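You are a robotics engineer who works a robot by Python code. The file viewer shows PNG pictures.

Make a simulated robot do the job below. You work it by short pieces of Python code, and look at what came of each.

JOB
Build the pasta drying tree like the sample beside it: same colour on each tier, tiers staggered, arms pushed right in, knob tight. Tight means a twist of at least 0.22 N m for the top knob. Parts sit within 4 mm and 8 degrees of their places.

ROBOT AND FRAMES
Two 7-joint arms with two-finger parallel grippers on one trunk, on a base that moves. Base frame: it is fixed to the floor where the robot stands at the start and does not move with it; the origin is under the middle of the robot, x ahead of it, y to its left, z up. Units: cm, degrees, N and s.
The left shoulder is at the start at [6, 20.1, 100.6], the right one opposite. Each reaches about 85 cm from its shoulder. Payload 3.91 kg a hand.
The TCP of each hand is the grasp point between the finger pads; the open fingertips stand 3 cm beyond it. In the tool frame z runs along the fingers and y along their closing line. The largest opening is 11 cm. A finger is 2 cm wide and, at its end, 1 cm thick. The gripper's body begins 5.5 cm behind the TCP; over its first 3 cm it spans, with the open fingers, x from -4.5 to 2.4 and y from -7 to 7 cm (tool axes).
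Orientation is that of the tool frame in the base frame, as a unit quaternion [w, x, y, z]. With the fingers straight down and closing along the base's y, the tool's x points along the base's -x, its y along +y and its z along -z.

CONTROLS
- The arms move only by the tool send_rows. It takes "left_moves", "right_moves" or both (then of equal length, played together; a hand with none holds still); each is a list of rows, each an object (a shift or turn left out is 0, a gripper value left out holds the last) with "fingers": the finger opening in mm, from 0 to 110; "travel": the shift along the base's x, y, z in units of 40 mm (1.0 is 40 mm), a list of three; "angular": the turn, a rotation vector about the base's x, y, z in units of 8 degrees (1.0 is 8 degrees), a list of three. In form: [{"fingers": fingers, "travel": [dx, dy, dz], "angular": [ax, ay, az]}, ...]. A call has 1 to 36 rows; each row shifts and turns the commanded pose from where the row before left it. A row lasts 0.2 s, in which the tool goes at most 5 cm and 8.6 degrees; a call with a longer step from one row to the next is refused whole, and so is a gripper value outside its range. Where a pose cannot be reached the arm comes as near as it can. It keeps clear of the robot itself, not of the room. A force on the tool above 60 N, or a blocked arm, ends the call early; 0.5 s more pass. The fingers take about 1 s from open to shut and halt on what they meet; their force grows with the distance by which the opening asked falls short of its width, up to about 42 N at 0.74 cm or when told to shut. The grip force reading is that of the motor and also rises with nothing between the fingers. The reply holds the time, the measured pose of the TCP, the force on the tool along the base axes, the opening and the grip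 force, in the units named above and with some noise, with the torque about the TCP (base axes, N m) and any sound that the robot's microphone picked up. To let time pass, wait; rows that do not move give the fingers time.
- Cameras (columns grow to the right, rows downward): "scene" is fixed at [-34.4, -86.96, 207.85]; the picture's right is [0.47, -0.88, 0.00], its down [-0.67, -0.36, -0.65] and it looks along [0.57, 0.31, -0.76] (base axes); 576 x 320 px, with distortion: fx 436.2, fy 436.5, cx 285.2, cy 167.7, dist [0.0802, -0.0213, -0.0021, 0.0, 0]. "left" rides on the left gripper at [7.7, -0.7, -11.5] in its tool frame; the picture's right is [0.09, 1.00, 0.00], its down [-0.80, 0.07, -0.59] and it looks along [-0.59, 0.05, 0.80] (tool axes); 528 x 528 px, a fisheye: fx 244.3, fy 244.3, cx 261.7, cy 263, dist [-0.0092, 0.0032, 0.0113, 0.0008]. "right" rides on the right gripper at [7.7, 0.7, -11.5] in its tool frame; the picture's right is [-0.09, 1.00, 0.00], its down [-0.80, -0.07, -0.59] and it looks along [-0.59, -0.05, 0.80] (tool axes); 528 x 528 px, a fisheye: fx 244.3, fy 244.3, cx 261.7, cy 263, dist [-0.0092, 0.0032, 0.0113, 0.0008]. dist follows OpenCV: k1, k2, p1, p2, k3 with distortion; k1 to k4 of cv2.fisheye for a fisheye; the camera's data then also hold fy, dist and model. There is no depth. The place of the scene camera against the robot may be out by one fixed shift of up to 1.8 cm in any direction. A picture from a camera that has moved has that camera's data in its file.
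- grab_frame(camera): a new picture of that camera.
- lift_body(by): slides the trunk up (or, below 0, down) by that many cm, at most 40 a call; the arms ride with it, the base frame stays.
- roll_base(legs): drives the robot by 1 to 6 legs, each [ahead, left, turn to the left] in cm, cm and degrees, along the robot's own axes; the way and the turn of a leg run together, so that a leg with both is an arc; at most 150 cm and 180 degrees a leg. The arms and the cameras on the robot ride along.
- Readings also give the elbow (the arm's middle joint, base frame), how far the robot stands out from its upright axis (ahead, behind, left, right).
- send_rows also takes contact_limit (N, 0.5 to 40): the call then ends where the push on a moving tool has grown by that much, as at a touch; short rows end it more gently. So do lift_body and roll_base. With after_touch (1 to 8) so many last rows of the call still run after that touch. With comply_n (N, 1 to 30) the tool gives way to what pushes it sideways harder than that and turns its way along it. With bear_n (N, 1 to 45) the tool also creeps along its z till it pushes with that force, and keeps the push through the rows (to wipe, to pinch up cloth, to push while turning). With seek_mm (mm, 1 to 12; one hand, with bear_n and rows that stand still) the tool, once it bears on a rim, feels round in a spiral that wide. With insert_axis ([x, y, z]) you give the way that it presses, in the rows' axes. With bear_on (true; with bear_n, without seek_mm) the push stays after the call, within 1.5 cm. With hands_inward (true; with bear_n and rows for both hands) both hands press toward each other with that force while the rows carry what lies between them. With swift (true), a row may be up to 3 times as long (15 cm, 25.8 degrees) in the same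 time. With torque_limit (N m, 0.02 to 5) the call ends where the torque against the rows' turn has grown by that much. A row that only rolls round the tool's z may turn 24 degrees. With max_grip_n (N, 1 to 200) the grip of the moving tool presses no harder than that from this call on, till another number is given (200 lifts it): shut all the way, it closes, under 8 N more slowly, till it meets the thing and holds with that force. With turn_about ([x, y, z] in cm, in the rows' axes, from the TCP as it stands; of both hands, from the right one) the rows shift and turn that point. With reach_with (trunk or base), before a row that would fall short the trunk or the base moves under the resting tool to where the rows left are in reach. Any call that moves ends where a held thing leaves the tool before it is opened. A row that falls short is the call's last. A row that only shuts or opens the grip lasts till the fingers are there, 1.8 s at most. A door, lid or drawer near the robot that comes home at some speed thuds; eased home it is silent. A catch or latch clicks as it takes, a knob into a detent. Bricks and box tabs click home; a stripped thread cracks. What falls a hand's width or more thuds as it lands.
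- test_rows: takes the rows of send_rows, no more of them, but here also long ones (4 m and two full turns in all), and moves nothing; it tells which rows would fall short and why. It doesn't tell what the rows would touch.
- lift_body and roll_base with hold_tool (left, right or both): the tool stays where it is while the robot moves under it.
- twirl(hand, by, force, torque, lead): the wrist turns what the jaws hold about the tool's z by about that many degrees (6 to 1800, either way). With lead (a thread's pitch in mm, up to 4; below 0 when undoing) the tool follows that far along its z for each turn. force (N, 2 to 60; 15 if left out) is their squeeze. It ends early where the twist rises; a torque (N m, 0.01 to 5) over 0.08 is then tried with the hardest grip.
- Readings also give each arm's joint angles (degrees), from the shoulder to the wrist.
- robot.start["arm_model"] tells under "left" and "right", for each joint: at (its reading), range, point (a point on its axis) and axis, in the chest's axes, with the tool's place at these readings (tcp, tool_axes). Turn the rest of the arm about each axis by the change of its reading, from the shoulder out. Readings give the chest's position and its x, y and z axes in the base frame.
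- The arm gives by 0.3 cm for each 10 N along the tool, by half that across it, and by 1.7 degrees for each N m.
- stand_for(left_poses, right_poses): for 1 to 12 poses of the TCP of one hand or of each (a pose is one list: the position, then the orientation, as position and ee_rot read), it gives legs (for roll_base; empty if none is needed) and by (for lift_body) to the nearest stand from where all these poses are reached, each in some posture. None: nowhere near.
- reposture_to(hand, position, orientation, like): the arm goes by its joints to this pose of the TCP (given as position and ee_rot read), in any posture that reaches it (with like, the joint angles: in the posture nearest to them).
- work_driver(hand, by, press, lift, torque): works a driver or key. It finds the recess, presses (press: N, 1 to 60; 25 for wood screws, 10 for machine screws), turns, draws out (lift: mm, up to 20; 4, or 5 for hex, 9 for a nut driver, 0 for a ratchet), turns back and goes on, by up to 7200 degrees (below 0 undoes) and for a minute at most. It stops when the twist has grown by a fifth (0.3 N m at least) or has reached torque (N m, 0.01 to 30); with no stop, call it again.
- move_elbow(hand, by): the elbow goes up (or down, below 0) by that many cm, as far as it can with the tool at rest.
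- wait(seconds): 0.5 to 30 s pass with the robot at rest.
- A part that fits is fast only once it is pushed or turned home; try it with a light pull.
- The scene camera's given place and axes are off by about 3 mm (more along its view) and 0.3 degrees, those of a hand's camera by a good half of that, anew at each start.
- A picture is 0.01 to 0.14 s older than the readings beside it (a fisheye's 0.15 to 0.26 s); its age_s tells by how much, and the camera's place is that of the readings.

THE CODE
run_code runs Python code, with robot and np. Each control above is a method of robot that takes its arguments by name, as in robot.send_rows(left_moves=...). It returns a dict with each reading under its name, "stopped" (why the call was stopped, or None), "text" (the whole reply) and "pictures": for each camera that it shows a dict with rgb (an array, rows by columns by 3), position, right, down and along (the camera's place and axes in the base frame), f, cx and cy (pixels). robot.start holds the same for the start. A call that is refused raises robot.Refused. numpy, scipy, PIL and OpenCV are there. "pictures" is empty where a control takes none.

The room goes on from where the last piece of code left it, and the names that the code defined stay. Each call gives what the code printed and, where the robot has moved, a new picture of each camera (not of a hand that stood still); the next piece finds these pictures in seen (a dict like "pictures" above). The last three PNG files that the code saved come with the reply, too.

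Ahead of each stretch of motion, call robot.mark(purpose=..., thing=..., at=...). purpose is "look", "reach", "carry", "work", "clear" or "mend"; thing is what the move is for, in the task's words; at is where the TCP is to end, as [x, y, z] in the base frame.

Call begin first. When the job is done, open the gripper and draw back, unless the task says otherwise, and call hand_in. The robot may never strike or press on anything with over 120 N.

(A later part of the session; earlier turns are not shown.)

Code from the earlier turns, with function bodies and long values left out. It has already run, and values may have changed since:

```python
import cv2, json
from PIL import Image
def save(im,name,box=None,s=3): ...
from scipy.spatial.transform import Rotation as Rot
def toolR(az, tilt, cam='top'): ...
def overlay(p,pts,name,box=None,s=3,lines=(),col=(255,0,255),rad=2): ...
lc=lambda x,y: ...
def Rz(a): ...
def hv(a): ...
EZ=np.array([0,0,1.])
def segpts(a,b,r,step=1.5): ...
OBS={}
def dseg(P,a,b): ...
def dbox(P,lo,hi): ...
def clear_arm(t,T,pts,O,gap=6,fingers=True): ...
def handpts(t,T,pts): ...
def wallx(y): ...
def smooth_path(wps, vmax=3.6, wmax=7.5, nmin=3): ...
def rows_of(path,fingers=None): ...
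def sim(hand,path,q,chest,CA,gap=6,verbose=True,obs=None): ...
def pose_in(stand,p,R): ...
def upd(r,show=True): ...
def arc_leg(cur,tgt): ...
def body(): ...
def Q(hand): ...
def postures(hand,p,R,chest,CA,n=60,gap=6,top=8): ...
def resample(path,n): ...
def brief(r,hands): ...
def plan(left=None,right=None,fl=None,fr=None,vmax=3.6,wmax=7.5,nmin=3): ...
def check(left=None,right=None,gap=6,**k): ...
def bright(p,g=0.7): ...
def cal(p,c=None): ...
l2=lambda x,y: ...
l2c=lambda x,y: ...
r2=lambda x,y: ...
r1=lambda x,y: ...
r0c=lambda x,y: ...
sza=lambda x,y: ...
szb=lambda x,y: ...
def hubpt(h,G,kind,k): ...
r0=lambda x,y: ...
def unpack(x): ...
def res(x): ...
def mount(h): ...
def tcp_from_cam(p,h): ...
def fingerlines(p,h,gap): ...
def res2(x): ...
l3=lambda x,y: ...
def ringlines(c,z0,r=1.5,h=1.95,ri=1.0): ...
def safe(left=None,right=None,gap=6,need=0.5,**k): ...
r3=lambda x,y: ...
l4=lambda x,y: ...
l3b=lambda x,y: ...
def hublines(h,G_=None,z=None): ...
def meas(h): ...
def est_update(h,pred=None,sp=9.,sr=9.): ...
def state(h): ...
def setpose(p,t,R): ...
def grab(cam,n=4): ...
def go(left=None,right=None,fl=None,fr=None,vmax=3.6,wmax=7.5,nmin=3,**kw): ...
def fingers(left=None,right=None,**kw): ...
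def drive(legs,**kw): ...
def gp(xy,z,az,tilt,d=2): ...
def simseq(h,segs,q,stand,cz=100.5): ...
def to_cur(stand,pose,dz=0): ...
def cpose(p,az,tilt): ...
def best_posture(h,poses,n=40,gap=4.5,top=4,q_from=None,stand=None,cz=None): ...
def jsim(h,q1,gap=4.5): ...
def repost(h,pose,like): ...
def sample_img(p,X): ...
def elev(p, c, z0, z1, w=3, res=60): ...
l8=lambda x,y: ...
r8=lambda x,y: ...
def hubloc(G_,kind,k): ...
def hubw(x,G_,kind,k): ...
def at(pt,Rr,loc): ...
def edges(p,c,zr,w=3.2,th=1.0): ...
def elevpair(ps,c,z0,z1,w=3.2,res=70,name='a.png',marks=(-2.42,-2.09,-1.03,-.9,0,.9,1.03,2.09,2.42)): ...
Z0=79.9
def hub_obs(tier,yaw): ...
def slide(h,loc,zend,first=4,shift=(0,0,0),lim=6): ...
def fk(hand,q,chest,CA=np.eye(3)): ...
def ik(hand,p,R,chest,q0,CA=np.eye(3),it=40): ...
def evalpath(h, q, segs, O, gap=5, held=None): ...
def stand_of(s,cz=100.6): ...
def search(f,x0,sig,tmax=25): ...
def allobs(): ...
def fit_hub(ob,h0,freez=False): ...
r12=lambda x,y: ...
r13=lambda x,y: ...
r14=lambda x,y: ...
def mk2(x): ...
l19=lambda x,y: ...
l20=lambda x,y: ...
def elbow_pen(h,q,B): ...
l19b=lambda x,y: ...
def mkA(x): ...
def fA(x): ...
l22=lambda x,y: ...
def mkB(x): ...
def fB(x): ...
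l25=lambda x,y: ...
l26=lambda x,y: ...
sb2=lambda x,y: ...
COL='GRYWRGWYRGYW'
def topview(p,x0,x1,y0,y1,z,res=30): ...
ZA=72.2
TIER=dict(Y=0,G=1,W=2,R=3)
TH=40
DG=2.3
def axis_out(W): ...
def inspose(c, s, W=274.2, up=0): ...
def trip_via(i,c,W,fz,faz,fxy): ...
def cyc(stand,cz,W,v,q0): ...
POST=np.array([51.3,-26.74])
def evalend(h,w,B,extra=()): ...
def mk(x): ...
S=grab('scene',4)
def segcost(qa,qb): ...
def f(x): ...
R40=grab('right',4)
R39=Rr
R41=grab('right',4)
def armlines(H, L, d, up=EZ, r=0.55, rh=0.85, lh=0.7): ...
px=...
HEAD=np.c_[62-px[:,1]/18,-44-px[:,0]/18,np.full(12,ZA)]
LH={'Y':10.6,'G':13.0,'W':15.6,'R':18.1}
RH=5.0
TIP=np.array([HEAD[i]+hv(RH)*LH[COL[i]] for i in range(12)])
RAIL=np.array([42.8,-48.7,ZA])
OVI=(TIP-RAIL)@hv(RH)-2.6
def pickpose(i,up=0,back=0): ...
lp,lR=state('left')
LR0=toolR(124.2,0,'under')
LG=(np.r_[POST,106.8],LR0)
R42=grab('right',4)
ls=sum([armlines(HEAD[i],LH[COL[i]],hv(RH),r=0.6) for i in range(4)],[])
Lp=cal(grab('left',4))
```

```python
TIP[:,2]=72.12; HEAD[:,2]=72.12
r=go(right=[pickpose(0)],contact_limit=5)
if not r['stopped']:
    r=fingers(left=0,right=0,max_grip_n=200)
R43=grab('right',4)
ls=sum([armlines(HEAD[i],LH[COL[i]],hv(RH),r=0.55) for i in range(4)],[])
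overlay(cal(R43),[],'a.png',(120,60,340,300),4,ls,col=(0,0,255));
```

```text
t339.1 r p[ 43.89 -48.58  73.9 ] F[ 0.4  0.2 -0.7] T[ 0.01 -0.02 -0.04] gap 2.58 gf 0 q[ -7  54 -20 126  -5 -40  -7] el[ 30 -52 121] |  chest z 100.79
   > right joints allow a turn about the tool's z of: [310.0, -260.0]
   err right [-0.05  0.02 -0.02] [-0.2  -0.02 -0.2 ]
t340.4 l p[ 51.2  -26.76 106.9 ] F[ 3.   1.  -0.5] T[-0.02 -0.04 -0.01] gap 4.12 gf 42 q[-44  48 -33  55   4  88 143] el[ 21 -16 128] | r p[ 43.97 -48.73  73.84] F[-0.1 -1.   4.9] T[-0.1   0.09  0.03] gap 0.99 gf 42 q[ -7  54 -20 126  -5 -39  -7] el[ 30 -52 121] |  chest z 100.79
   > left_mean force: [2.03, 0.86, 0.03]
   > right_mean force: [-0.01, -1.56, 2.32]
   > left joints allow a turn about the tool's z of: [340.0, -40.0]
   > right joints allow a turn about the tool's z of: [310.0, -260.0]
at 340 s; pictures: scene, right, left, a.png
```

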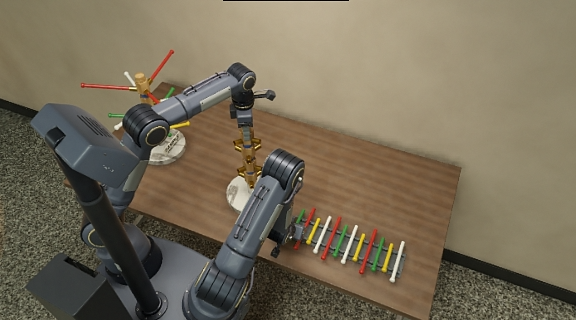

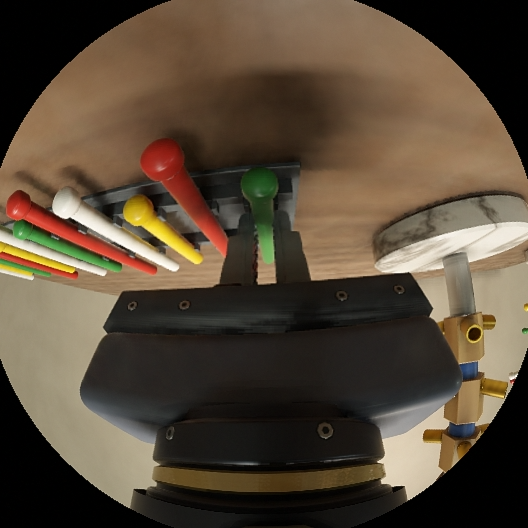

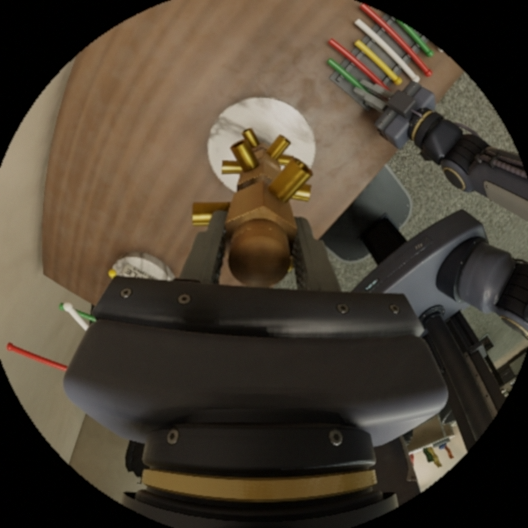

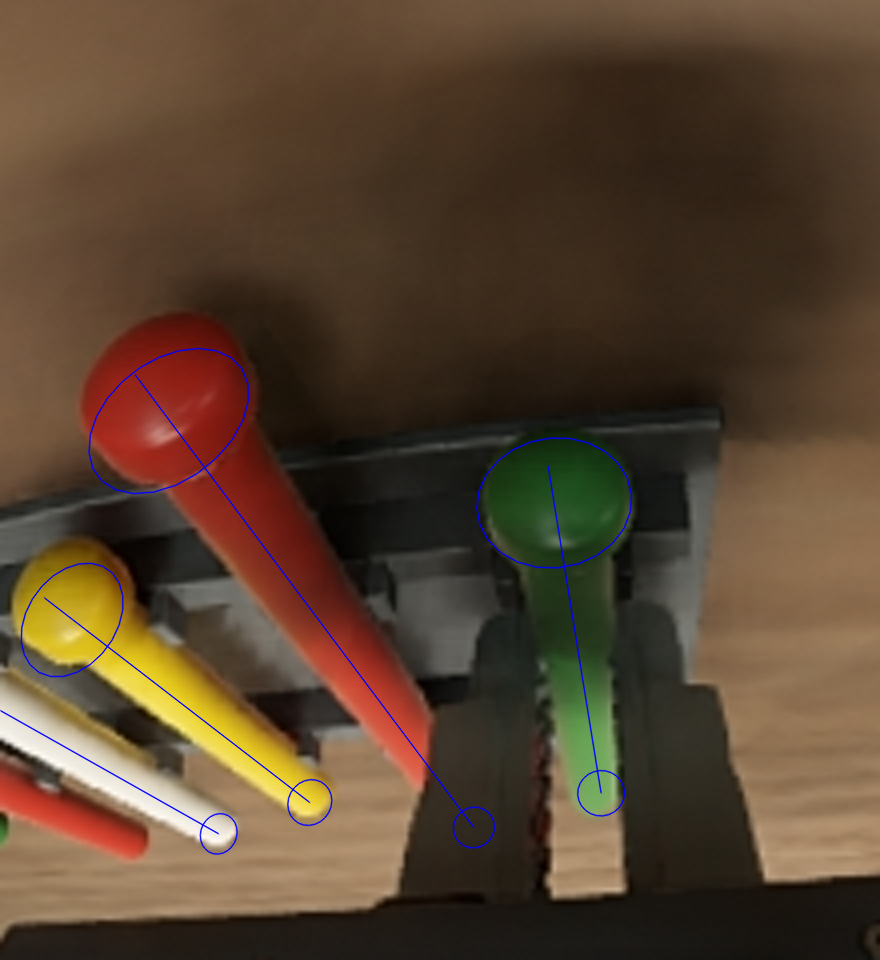

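```python
W0=244.2
def held_from(i):
    p,R=state('right'); return dict(i=i,c=COL[i],tip=R.T@(TIP[i]-p),d=R.T@hv(RH))
HD=held_from(0); HD['tip'][1]=0; HD['d'][1]=0; HD['d']/=np.linalg.norm(HD['d']); print(HD)
SOCK={'xy':np.array(POST,float),'dz':0.0,'W':W0}
def sockpt(c,s): return np.r_[SOCK['xy'],80.6+SOCK['dz']+7*TIER[c]]+axis_out(SOCK['W'])*s
def ins(s,hd=None,off=(0,0,0)):
    hd=hd or HD; tilt=np.degrees(np.arctan2(hd['d'][2],-hd['d'][0]))-10
    R=toolR(SOCK['W']-180,tilt,'under'); return at(sockpt(hd['c'],s)+np.array(off),R,hd['tip'])
def via(i,b,fz=.5,faz=.05,fxy=.1):
    a=pickpose(i,6); p=a[0]+(b[0]-a[0])*[fxy,fxy,fz]; return (p,toolR(RH+(W0-180-RH)*faz,TH-10*faz,'under'))
print(ins(8), ins(8)[1]@HD['d'], -axis_out(W0))
def leftobs():
    tl,Tl,ptl,_=fk('left',Q('left'),*body()); return np.vstack([segpts(ptl[1],ptl[3],6.3),segpts(ptl[3],ptl[5],5.5),segpts(ptl[5],tl-Tl[:,2]*8,7.5),np.r_[tl+Tl@[8,0,-12],3.5][None]])
OBS['hubs']=np.vstack([hub_obs(t,(94.2 if t%2==0 else 34.2)-30) for t in range(4)])
OBS['left']=leftobs()
b=ins(7.0)
w=[pickpose(0,5),via(0,b),ins(9),b]
print(safe(right=w,gap=1))
path=smooth_path([state('right')]+w)
for p,R in path: 
    t=p+R@HD['tip']; print(np.round(p,1),np.round(t,1),round(np.linalg.norm(t[:2]-POST),1))
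```

```text
{'i': 0, 'c': 'G', 'tip': array([-5.67,  0.  ,  7.05]), 'd': array([-0.77,  0.  ,  0.64])}
(array([ 44.2 , -41.43,  92.27]), array([[-0.38, -0.9 ,  0.22],
       [-0.78,  0.44,  0.45],
       [-0.5 ,  0.  , -0.87]])) [ 0.43  0.89 -0.17] [ 0.43  0.89 -0.17]
right 14 rows ikerr 0.0 margin 22 {'post': (11.3, 'fing', 14), 'hubs': (7.8, 'fing', 14), 'left': (11.9, 'wr', 14), 'table': (4.9, '', 0)} q [ 29.  30.  40. 109. -22.  35. -44.] el [ 18. -66. 125.]
True
[ 43.9 -48.7  73.9] [ 52.8 -47.9  72.1] 21.2
[ 43.9 -48.7  74.8] [ 52.8 -47.9  73. ] 21.2
[ 43.9 -48.6  77.3] [ 52.8 -47.8  75.5] 21.1
[ 43.9 -48.4  80.7] [ 52.8 -47.5  78.9] 20.8
[ 44. -48.  84.] [ 52.8 -46.8  82.1] 20.2
[ 44.  -47.5  86.1] [ 52.6 -45.7  84.2] 19.0
[ 43.9 -46.8  87.2] [ 52.3 -44.   85.1] 17.3
[ 43.9 -46.1  88. ] [ 51.8 -42.3  85.7] 15.6
[ 43.9 -45.4  88.8] [ 51.2 -40.7  86.4] 14.0
[ 43.9 -44.7  89.7] [ 50.5 -39.2  87. ] 12.4
[ 43.8 -44.   90.5] [ 49.7 -37.7  87.6] 11.1
[ 43.8 -43.3  91.3] [ 48.8 -36.4  88.3] 9.9
[ 43.9 -42.3  92. ] [ 48.1 -34.9  88.8] 8.8
[ 44.3 -41.2  92.2] [ 48.1 -33.6  88.9] 7.6
[ 44.6 -40.5  92.1] [ 48.3 -32.9  88.8] 6.9
at 340 s; pictures: scene
```

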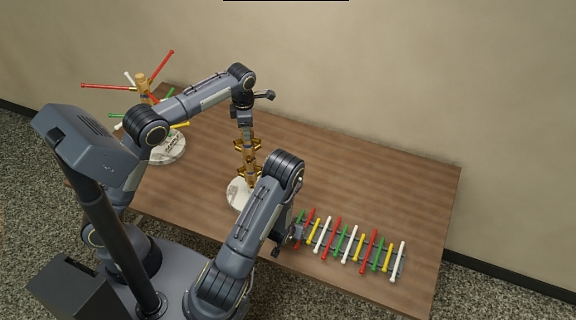

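```python
robot.mark(purpose='carry',thing='green arm to its socket on the second tier',at=[float(v) for v in b[0]])
lp,lR=state('left'); LP=lp.copy(); LAZ=124.2
r=go(left=[(lp,Rz(-30)@lR)],right=w,torque_limit=1.5)
R44=grab('right',4); L44=grab('left',4)
def treelines(az0,xy=None,dz=0): # az0: azimuth of a G/R socket
    xy=SOCK['xy'] if xy is None else xy
    return sum([hublines([*xy,az0+(60 if t%2==0 else 0)],z=Z0+7*t+dz) for t in range(4)],[])
def heldlines(hd=None,r=0.5):
    hd=hd or HD; p,R=state('right'); d=R@hd['d']; return armlines(p+R@hd['tip']-d*LH[hd['c']],LH[hd['c']],d,r=r)
overlay(cal(R44),[],'a.png',(200,150,340,300),7,treelines(W0)+heldlines());
overlay(cal(L44),[],'b.png',(170,90,360,320),4,treelines(W0));
```

```text
t342.2 l p[ 51.22 -26.78 106.9 ] F[3.  0.1 0.5] T[0.   0.   0.19] gap 4.13 gf 42 q[-43  48 -31  55   4  89 136] el[ 22 -16 128] | r p[ 44.13 -47.08  86.65] F[ 0.1 -0.6 -0.4] T[0.02 0.   0.01] gap 1.02 gf 42 q[-14  27 -20 128 -10 -11 -12] el[ 18 -55 131] |  chest z 100.78
   > left joints allow a turn about the tool's z of: [330.0, -40.0]
   > right joints allow a turn about the tool's z of: [320.0, -270.0]
   > stopped in row 7 (left hand): the torque grew by the amount asked; the commanded pose is now the measured one
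   at left [ 51.28 -26.83 106.9 ] short [-0.04  0.08 -0.03]
   at right [ 44.1  -47.06  86.62] short [0.52 6.52 5.48]
at 342 s; pictures: scene, right, left, a.png, b.png
```

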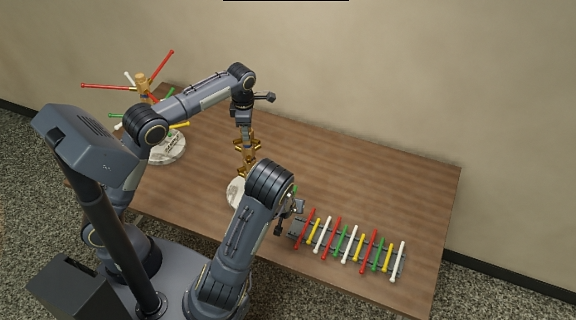

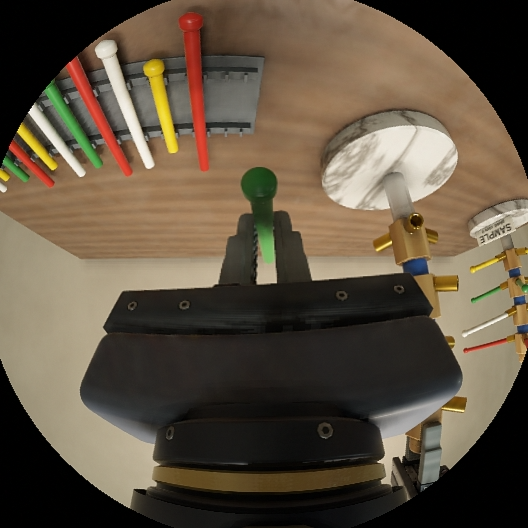

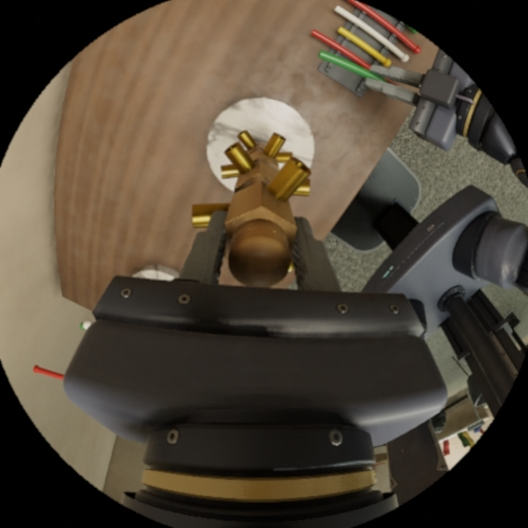

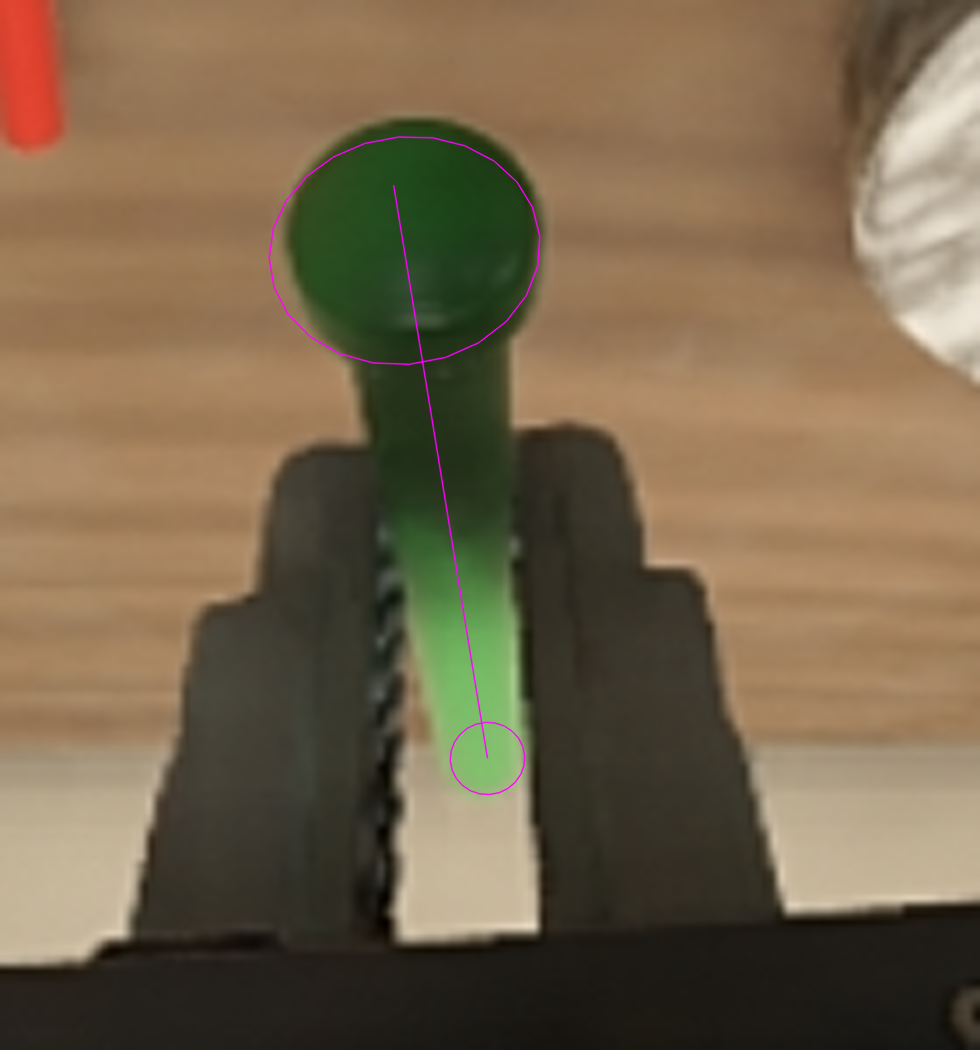

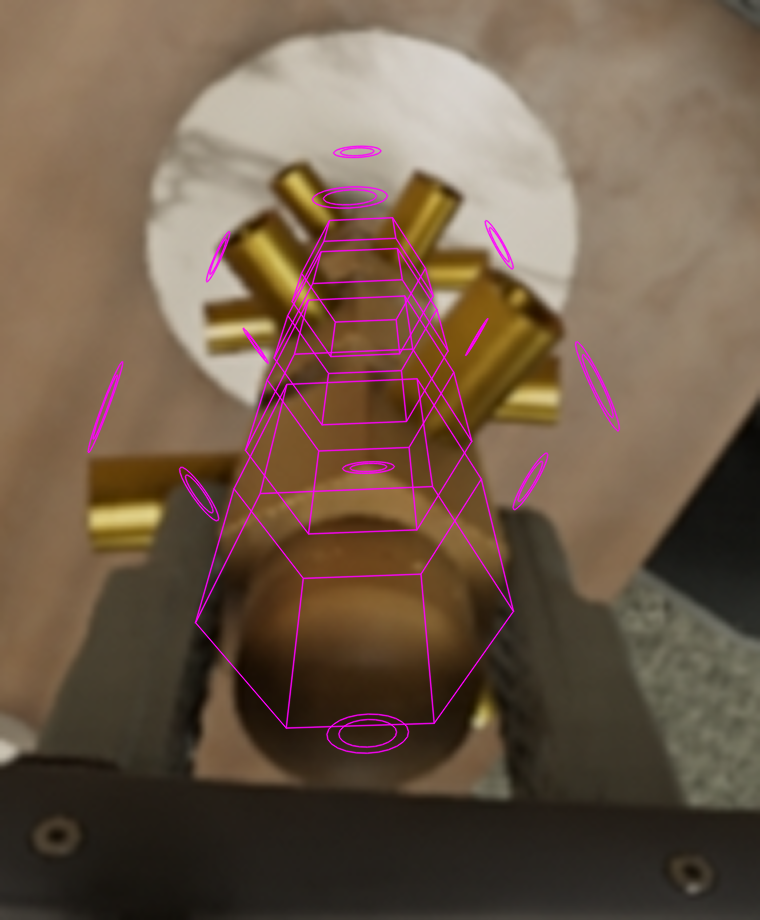

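```python
lp,lR=state('left'); print(np.degrees(Rot.from_matrix(lR@LR0.T).as_rotvec()))
a=topview(Lp,39,64,-39,-14,72.5,24); b_=topview(L44,39,64,-39,-14,72.5,24)
Image.fromarray(np.hstack([a,b_])).save('t.png')
a=topview(R40,39,64,-39,-14,72.5,24); b_=topview(R44,39,64,-39,-14,72.5,24)
Image.fromarray(np.hstack([a,b_])).save('t2.png')
overlay(cal(L44),[],'b.png',(170,90,360,320),4,treelines(274.2));
```

```text
[-0.06 -0.11 -7.35]
at 342 s; pictures: t.png, t2.png, b.png
```

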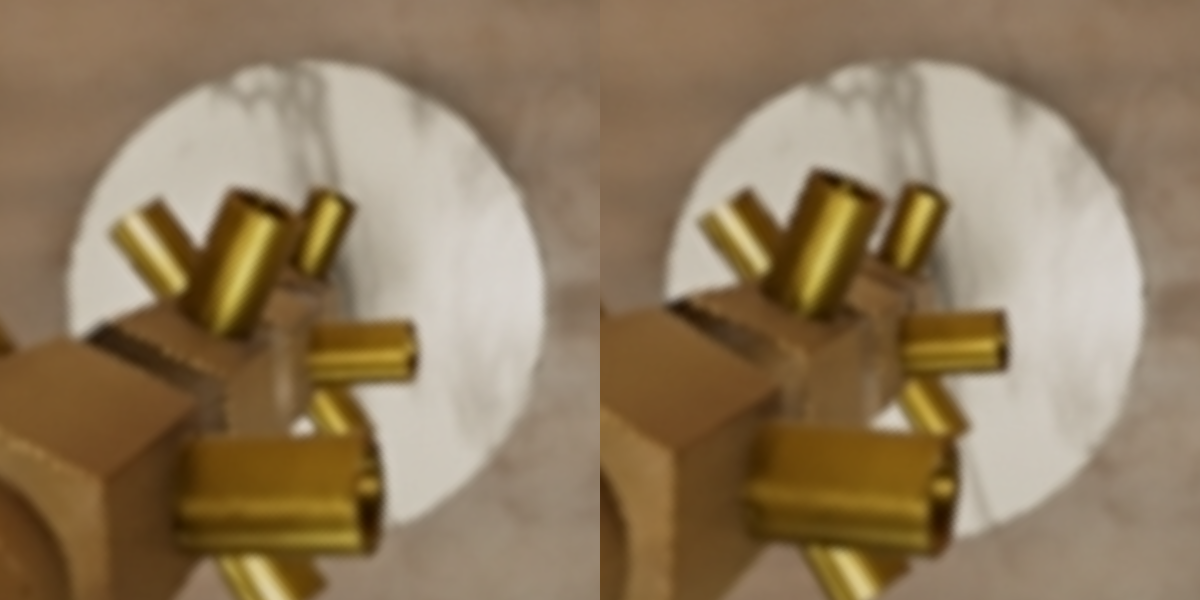

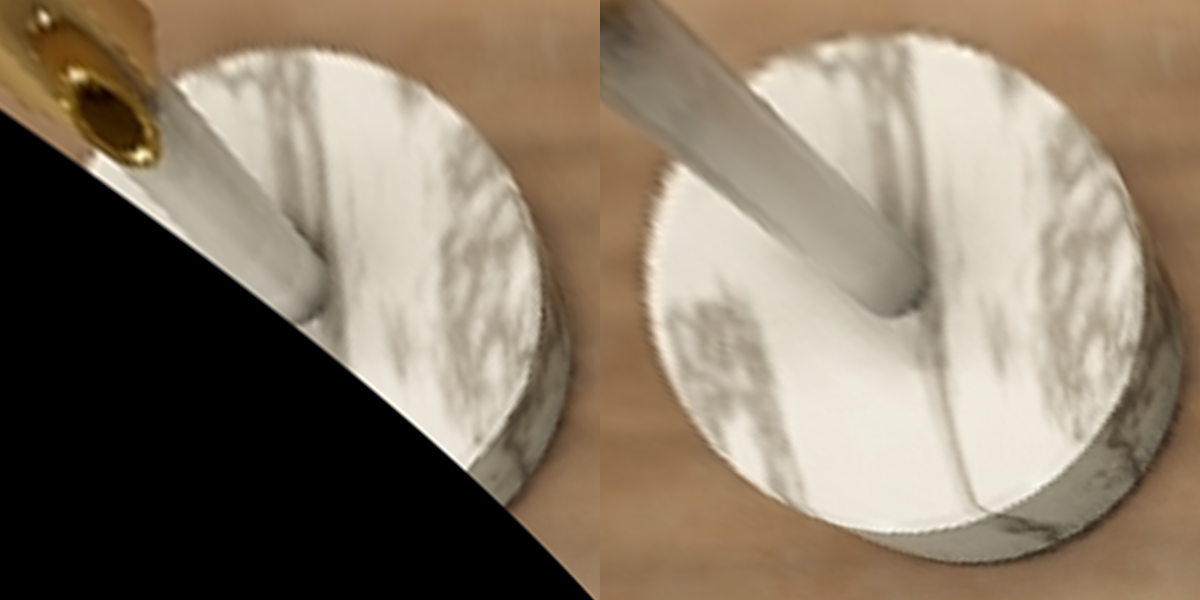

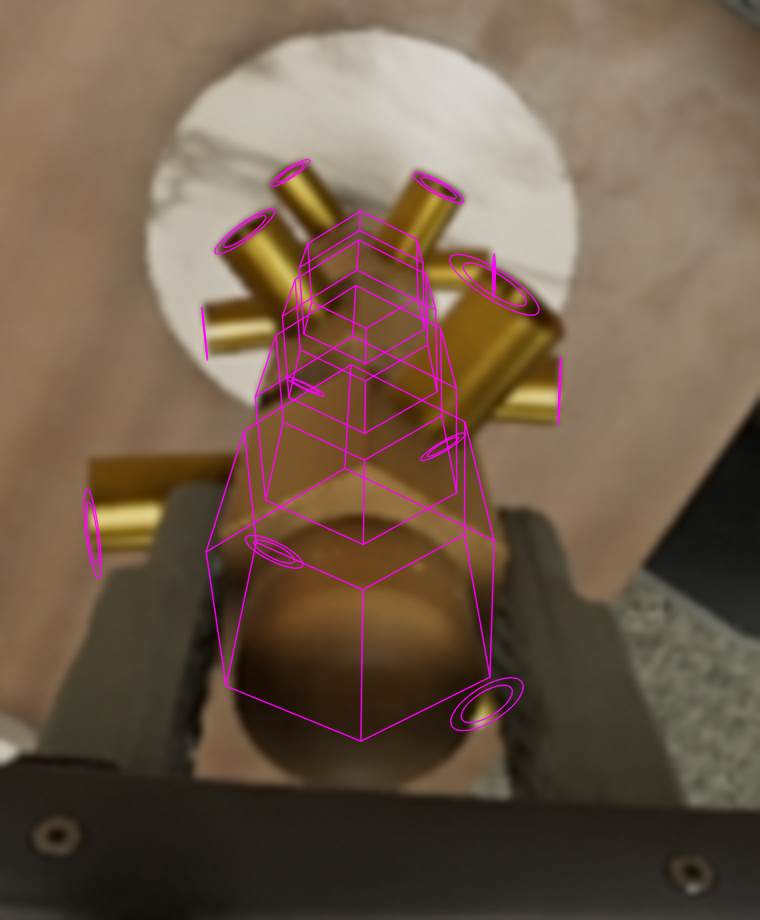

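```python
def gray(a): return cv2.GaussianBlur(a.astype(np.float32).mean(2),(0,0),1.5)
def reg(pa,pb,z,mask,half=22,res=12):
    x0,x1,y0,y1=POST[0]-half,POST[0]+half,POST[1]-half,POST[1]+half
    a=topview(pa,x0,x1,y0,y1,z,res); b=topview(pb,x0,x1,y0,y1,z,res); n=a.shape[0]
    yy,xx=np.mgrid[:n,:a.shape[1]]; X=half-yy/res; Y=half-xx/res
    m=mask(X,Y,a,b); ga=gray(a); gb=gray(b)
    ga=ga-cv2.GaussianBlur(ga,(0,0),12); gb=gb-cv2.GaussianBlur(gb,(0,0),12)
    best=[]
    for th in np.arange(-5,5.01,0.25):
        M=cv2.getRotationMatrix2D((half*res,half*res),th,1); bb=(-1,)
        for dx in np.arange(-5,5.1,1):
            for dy in np.arange(-5,5.1,1):
                M2=M.copy(); M2[:,2]+=[dx,dy]; w=cv2.warpAffine(ga,M2,ga.shape[::-1]); c=np.corrcoef(w[m],gb[m])[0,1]
                bb=max(bb,(c,th,-dy/res,-dx/res))
        best.append(bb)
    return max(best),a,m
def mm(X,Y,a,b):
    ok=(np.hypot(X,Y)<9)&(a[...,2]>90)&(b[...,2]>90)
    return cv2.erode(ok.astype(np.uint8),np.ones((15,15)))>0
def mt(X,Y,a,b): return (np.hypot(X,Y)>12.5)&(np.hypot(X,Y)<20)&(X>3)&(Y<5)
r1=reg(Lp,L44,73.0,mm); r2=reg(Lp,L44,69.9,mt); print(r1[0],r2[0])
def mm2(X,Y,a,b): return (np.hypot(X,Y)<8.5)&(Y<-1)&(X>-4)
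r3=reg(R40,R44,73.0,mm2); print(r3[0])
a=r1[1].copy(); a[r1[2],0]=255; a[r2[2],1]=200; Image.fromarray(a).save('t.png')
```

```text
(np.float64(0.9070185521931765), np.float64(-1.75), np.float64(0.3333333333333333), np.float64(0.3333333333333333)) (np.float64(0.956494177831682), np.float64(0.25), np.float64(-0.0), np.float64(-0.0))
(np.float64(0.6850654675247038), np.float64(-0.25), np.float64(0.08333333333333333), np.float64(-0.08333333333333333))
at 342 s; pictures: t.png
```

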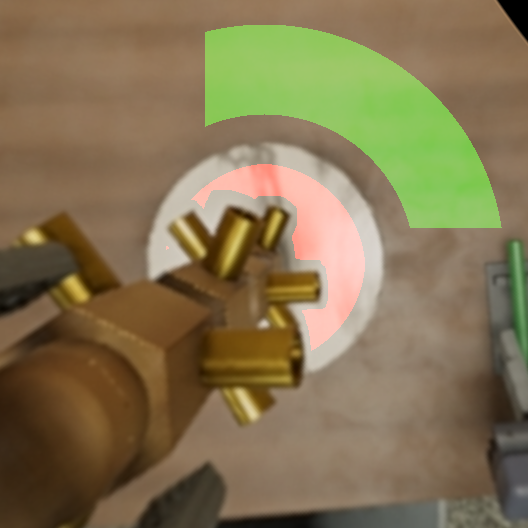

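```python
S2=grab('scene',8)
box=(220,160,285,222)
a=cv2.resize(S['rgb'][box[1]:box[3],box[0]:box[2]],None,fx=9,fy=9,interpolation=cv2.INTER_CUBIC); b_=cv2.resize(S2['rgb'][box[1]:box[3],box[0]:box[2]],None,fx=9,fy=9,interpolation=cv2.INTER_CUBIC)
Image.fromarray(np.hstack([a,b_])).save('t.png')
ims=[topview(p,39,64,-39,-14,72.9,20) for p in (R39,R40,R41,R44,Lp,L44)]
for im in ims:
    for k in range(0,500,50): im[k,:,:]=im[k,:,:]*0.8; im[:,k,:]=im[:,k,:]*.8
Image.fromarray(np.vstack([np.hstack(ims[:3]),np.hstack(ims[3:])])).save('t2.png')
```

```text
at 342 s; pictures: t.png, t2.png
```

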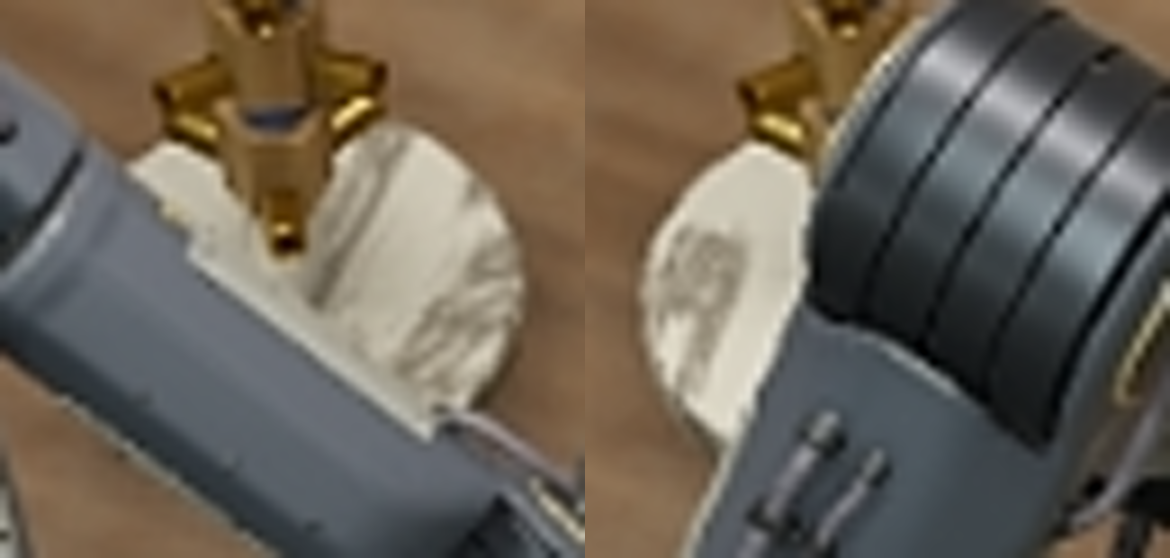

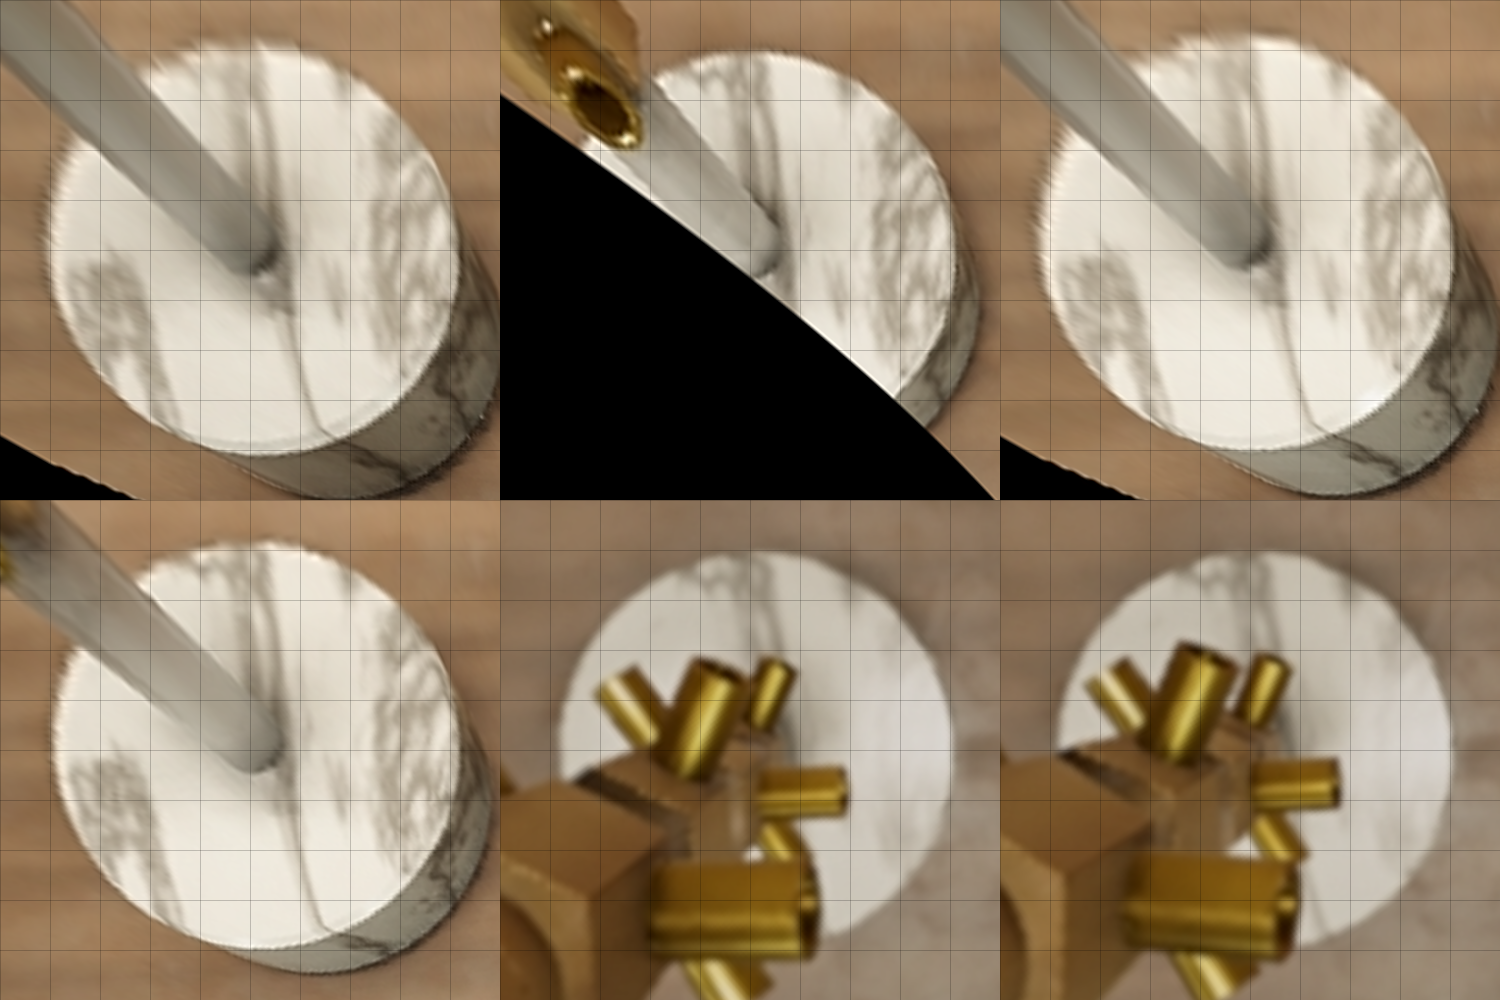

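```python
robot.mark(purpose='mend',thing='top hub (turn it back into line with the other hubs)',at=[float(v) for v in state('left')[0]])
lp,lR=state('left')
r=go(left=[(np.r_[51.25,-26.76,lp[2]],Rz(0.5)@LR0)],wmax=4,torque_limit=1.0)
L45=grab('left',4); overlay(cal(L45),[],'b.png',(170,90,360,320),4,treelines(274.2));
robot.mark(purpose='work',thing='stand (lift it slightly to turn the next socket toward the right hand)',at=[51.25,-26.76,107.5])
rows=[dict(travel=[0,0,0.2/4])]*6+[dict(travel=[0,0,0])]*3
r=robot.send_rows(left_moves=rows,contact_limit=36); upd(r,False); brief(r,['left']); est_update('left')
```

```text
t343.7 l p[ 51.21 -26.76 106.9 ] F[ 0.8 -2.2 -0.3] T[ 0.01 -0.03 -0.38] gap 4.12 gf 42 q[-44  48 -32  55   5  89 143] el[ 22 -17 128] |  chest z 100.79
   > left joints allow a turn about the tool's z of: [340.0, -40.0]
   err left [ 0.04  0.   -0.04] [-0.06 -0.15 -0.87]
t345.6 l p[ 51.25 -26.7  106.82] F[  0.    0.2 -35.5] T[-0.02 -0.06 -0.04] gap 4.15 gf 41 q[-44  48 -33  55   5  89 144] el[ 21 -17 128] |  chest z 100.83
   > left_mean force: [-0.1, -0.83, -34.85]
   > right_mean force: [-0.04, -0.22, -0.25]
   > left joints allow a turn about the tool's z of: [340.0, -40.0]
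at 346 s; pictures: scene, left, b.png
```

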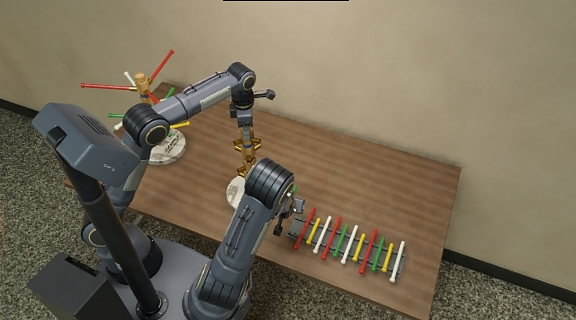

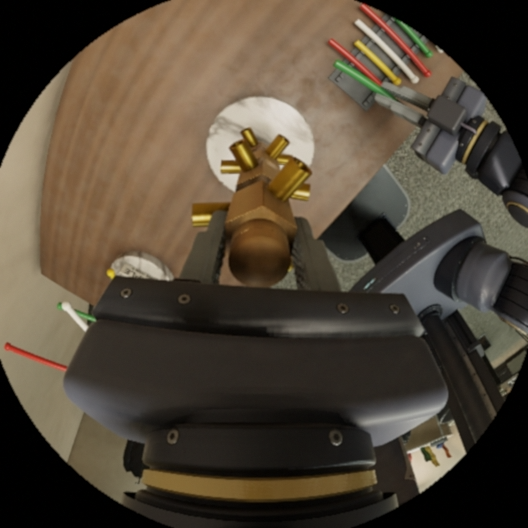

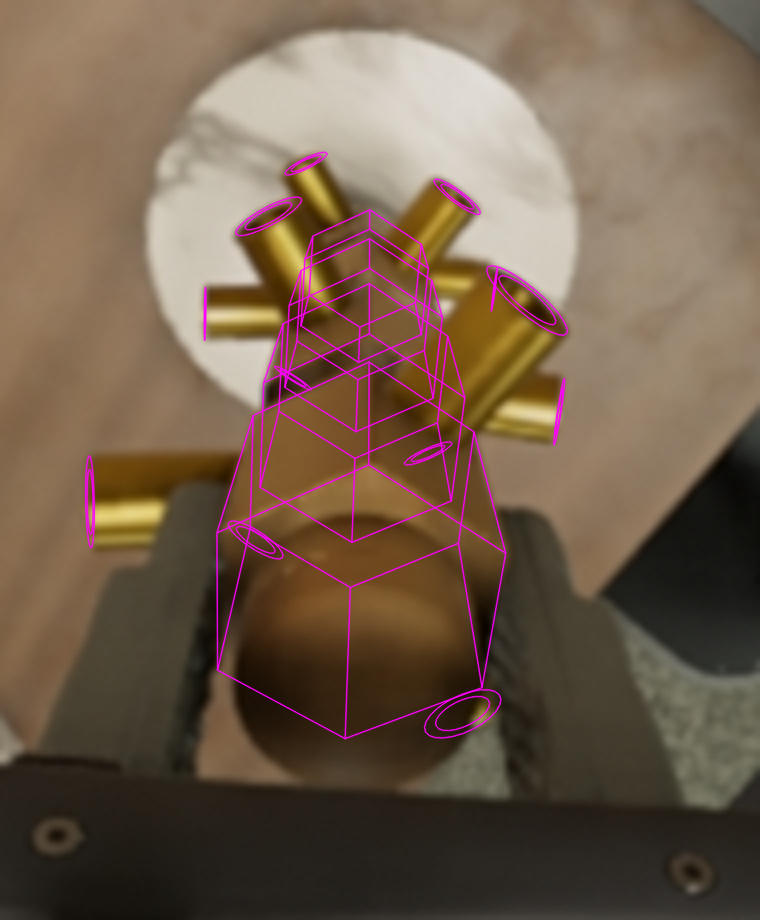

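```python
robot.mark(purpose='mend',thing='stand (take the pull off, it stays where it is)',at=[51.25,-26.76,106.85])
rows=[dict(travel=[0,0,-0.4/4])]*3+[dict(travel=[0,0,0])]*2
r=robot.send_rows(left_moves=rows); upd(r,False); brief(r,['left']); est_update('left')
OBS['hubs']=np.vstack([hub_obs(t,(94.2 if t%2==0 else 34.2)) for t in range(4)]); OBS['left']=leftobs()
SOCK['W']=274.2
def insR(hd,W,roll=0):
    tilt=np.degrees(np.arctan2(hd['d'][2],-hd['d'][0]))-10
    return Rot.from_rotvec(-axis_out(W)*np.radians(roll)).as_matrix()@toolR(W-180,tilt,'under')
def ins(s,roll=0,hd=None,off=(0,0,0)):
    hd=hd or HD; return at(sockpt(hd['c'],s)+np.array(off),insR(hd,SOCK['W'],roll),hd['tip'])
for roll in (0,-15,-30,-45,15):
    print(roll,ins(7,roll)[1][:,2]); safe(right=[ins(9,roll),ins(7,roll),ins(2.4,roll)],gap=1)
```

```text
t346.7 l p[ 51.35 -26.86 106.8 ] F[ 2.7 -1.1 -4.7] T[0.17 0.28 0.03] gap 4.15 gf 42 q[-44  48 -32  55   5  89 144] el[ 21 -16 128] |  chest z 100.9
   > left_mean force: [2.75, -0.97, -3.32]
   > right_mean force: [0.14, -0.48, -0.23]
   > left joints allow a turn about the tool's z of: [340.0, -40.0]
0 [-0.04  0.5  -0.87]
right 15 rows ikerr 0.0 margin 24 {'post': (6.8, 'fing', 15), 'hubs': (3.2, 'fing', 15), 'left': (8.5, 'wr', 15)} q [ 25.  54.  50.  80. -32.  64. -68.] el [ 28. -66. 116.]
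-15 [ 0.16  0.52 -0.84]
right 15 rows ikerr 0.0 margin 24 {'post': (6.8, 'fing', 15), 'hubs': (3.2, 'fing', 15), 'left': (8.8, 'body', 15)} q [ 32.  51.  55.  91. -41.  49. -70.] el [ 26. -68. 116.]
-30 [ 0.34  0.54 -0.77]
right 16 rows ikerr 0.0 margin 24 {'post': (6.7, 'fing', 16), 'hubs': (3.2, 'fing', 16), 'left': (8.2, 'body', 16)} q [ 39.  50.  60. 102. -55.  35. -68.] el [ 24. -71. 116.]
-45 [ 0.5   0.58 -0.65]
right 17 rows ikerr 0.0 margin 24 {'post': (6.6, 'fing', 17), 'hubs': (3.2, 'fing', 17), 'left': (9.0, 'body', 17)} q [  11.   33.   14.  110. -116.  -13.   -2.] el [ 22. -61. 126.]
15 [-0.23  0.49 -0.84]
right 15 rows ikerr 0.0 margin 24 {'post': (6.8, 'fing', 15), 'hubs': (3.2, 'fing', 15), 'left': (8.7, 'fore', 15)} q [ 19.  59.  46.  67. -26.  79. -64.] el [ 31. -63. 114.]
at 347 s; pictures: scene
```

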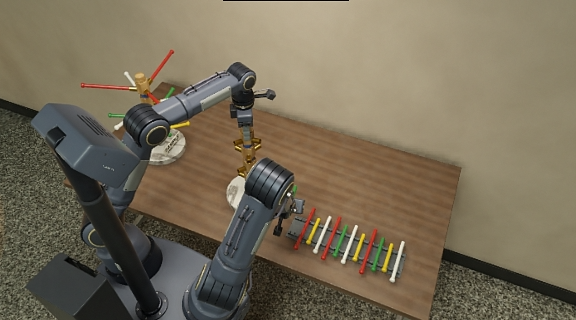

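```python
b=ins(6.3)
robot.mark(purpose='carry',thing='green arm to its socket on the second tier',at=[float(v) for v in b[0]])
w=[ins(8.5),b]
if safe(right=w,gap=1):
    r=go(right=w)
R46=grab('right',4); L46=grab('left',4)
overlay(cal(R46),[],'a.png',(220,200,310,300),10,treelines(274.2)+heldlines());
save(R46['rgb'],'a2.png',(220,200,310,300),10)
overlay(cal(L46),[],'b.png',(230,90,400,240),6,treelines(274.2)+heldlines());
```

```text
right 14 rows ikerr 0.0 margin 24 {'post': (10.6, 'fing', 14), 'hubs': (7.1, 'fing', 14), 'left': (11.5, 'wr', 14)} q [ 29.  52.  51.  78. -31.  67. -72.] el [ 27. -67. 116.]
t350.6 r p[ 52.42 -40.98  91.88] F[ 0.4  0.3 -0.1] T[-0.02 -0.03 -0.02] gap 1.02 gf 42 q[ 28  52  50  78 -29  66 -72] el[ 27 -67 116] |  chest z 100.88
   > right joints allow a turn about the tool's z of: [290.0, -120.0]
   err right [ 0.02  0.34 -0.13] [ 0.36  0.03 -0.32]
at 351 s; pictures: scene, right, a.png, a2.png, b.png
```

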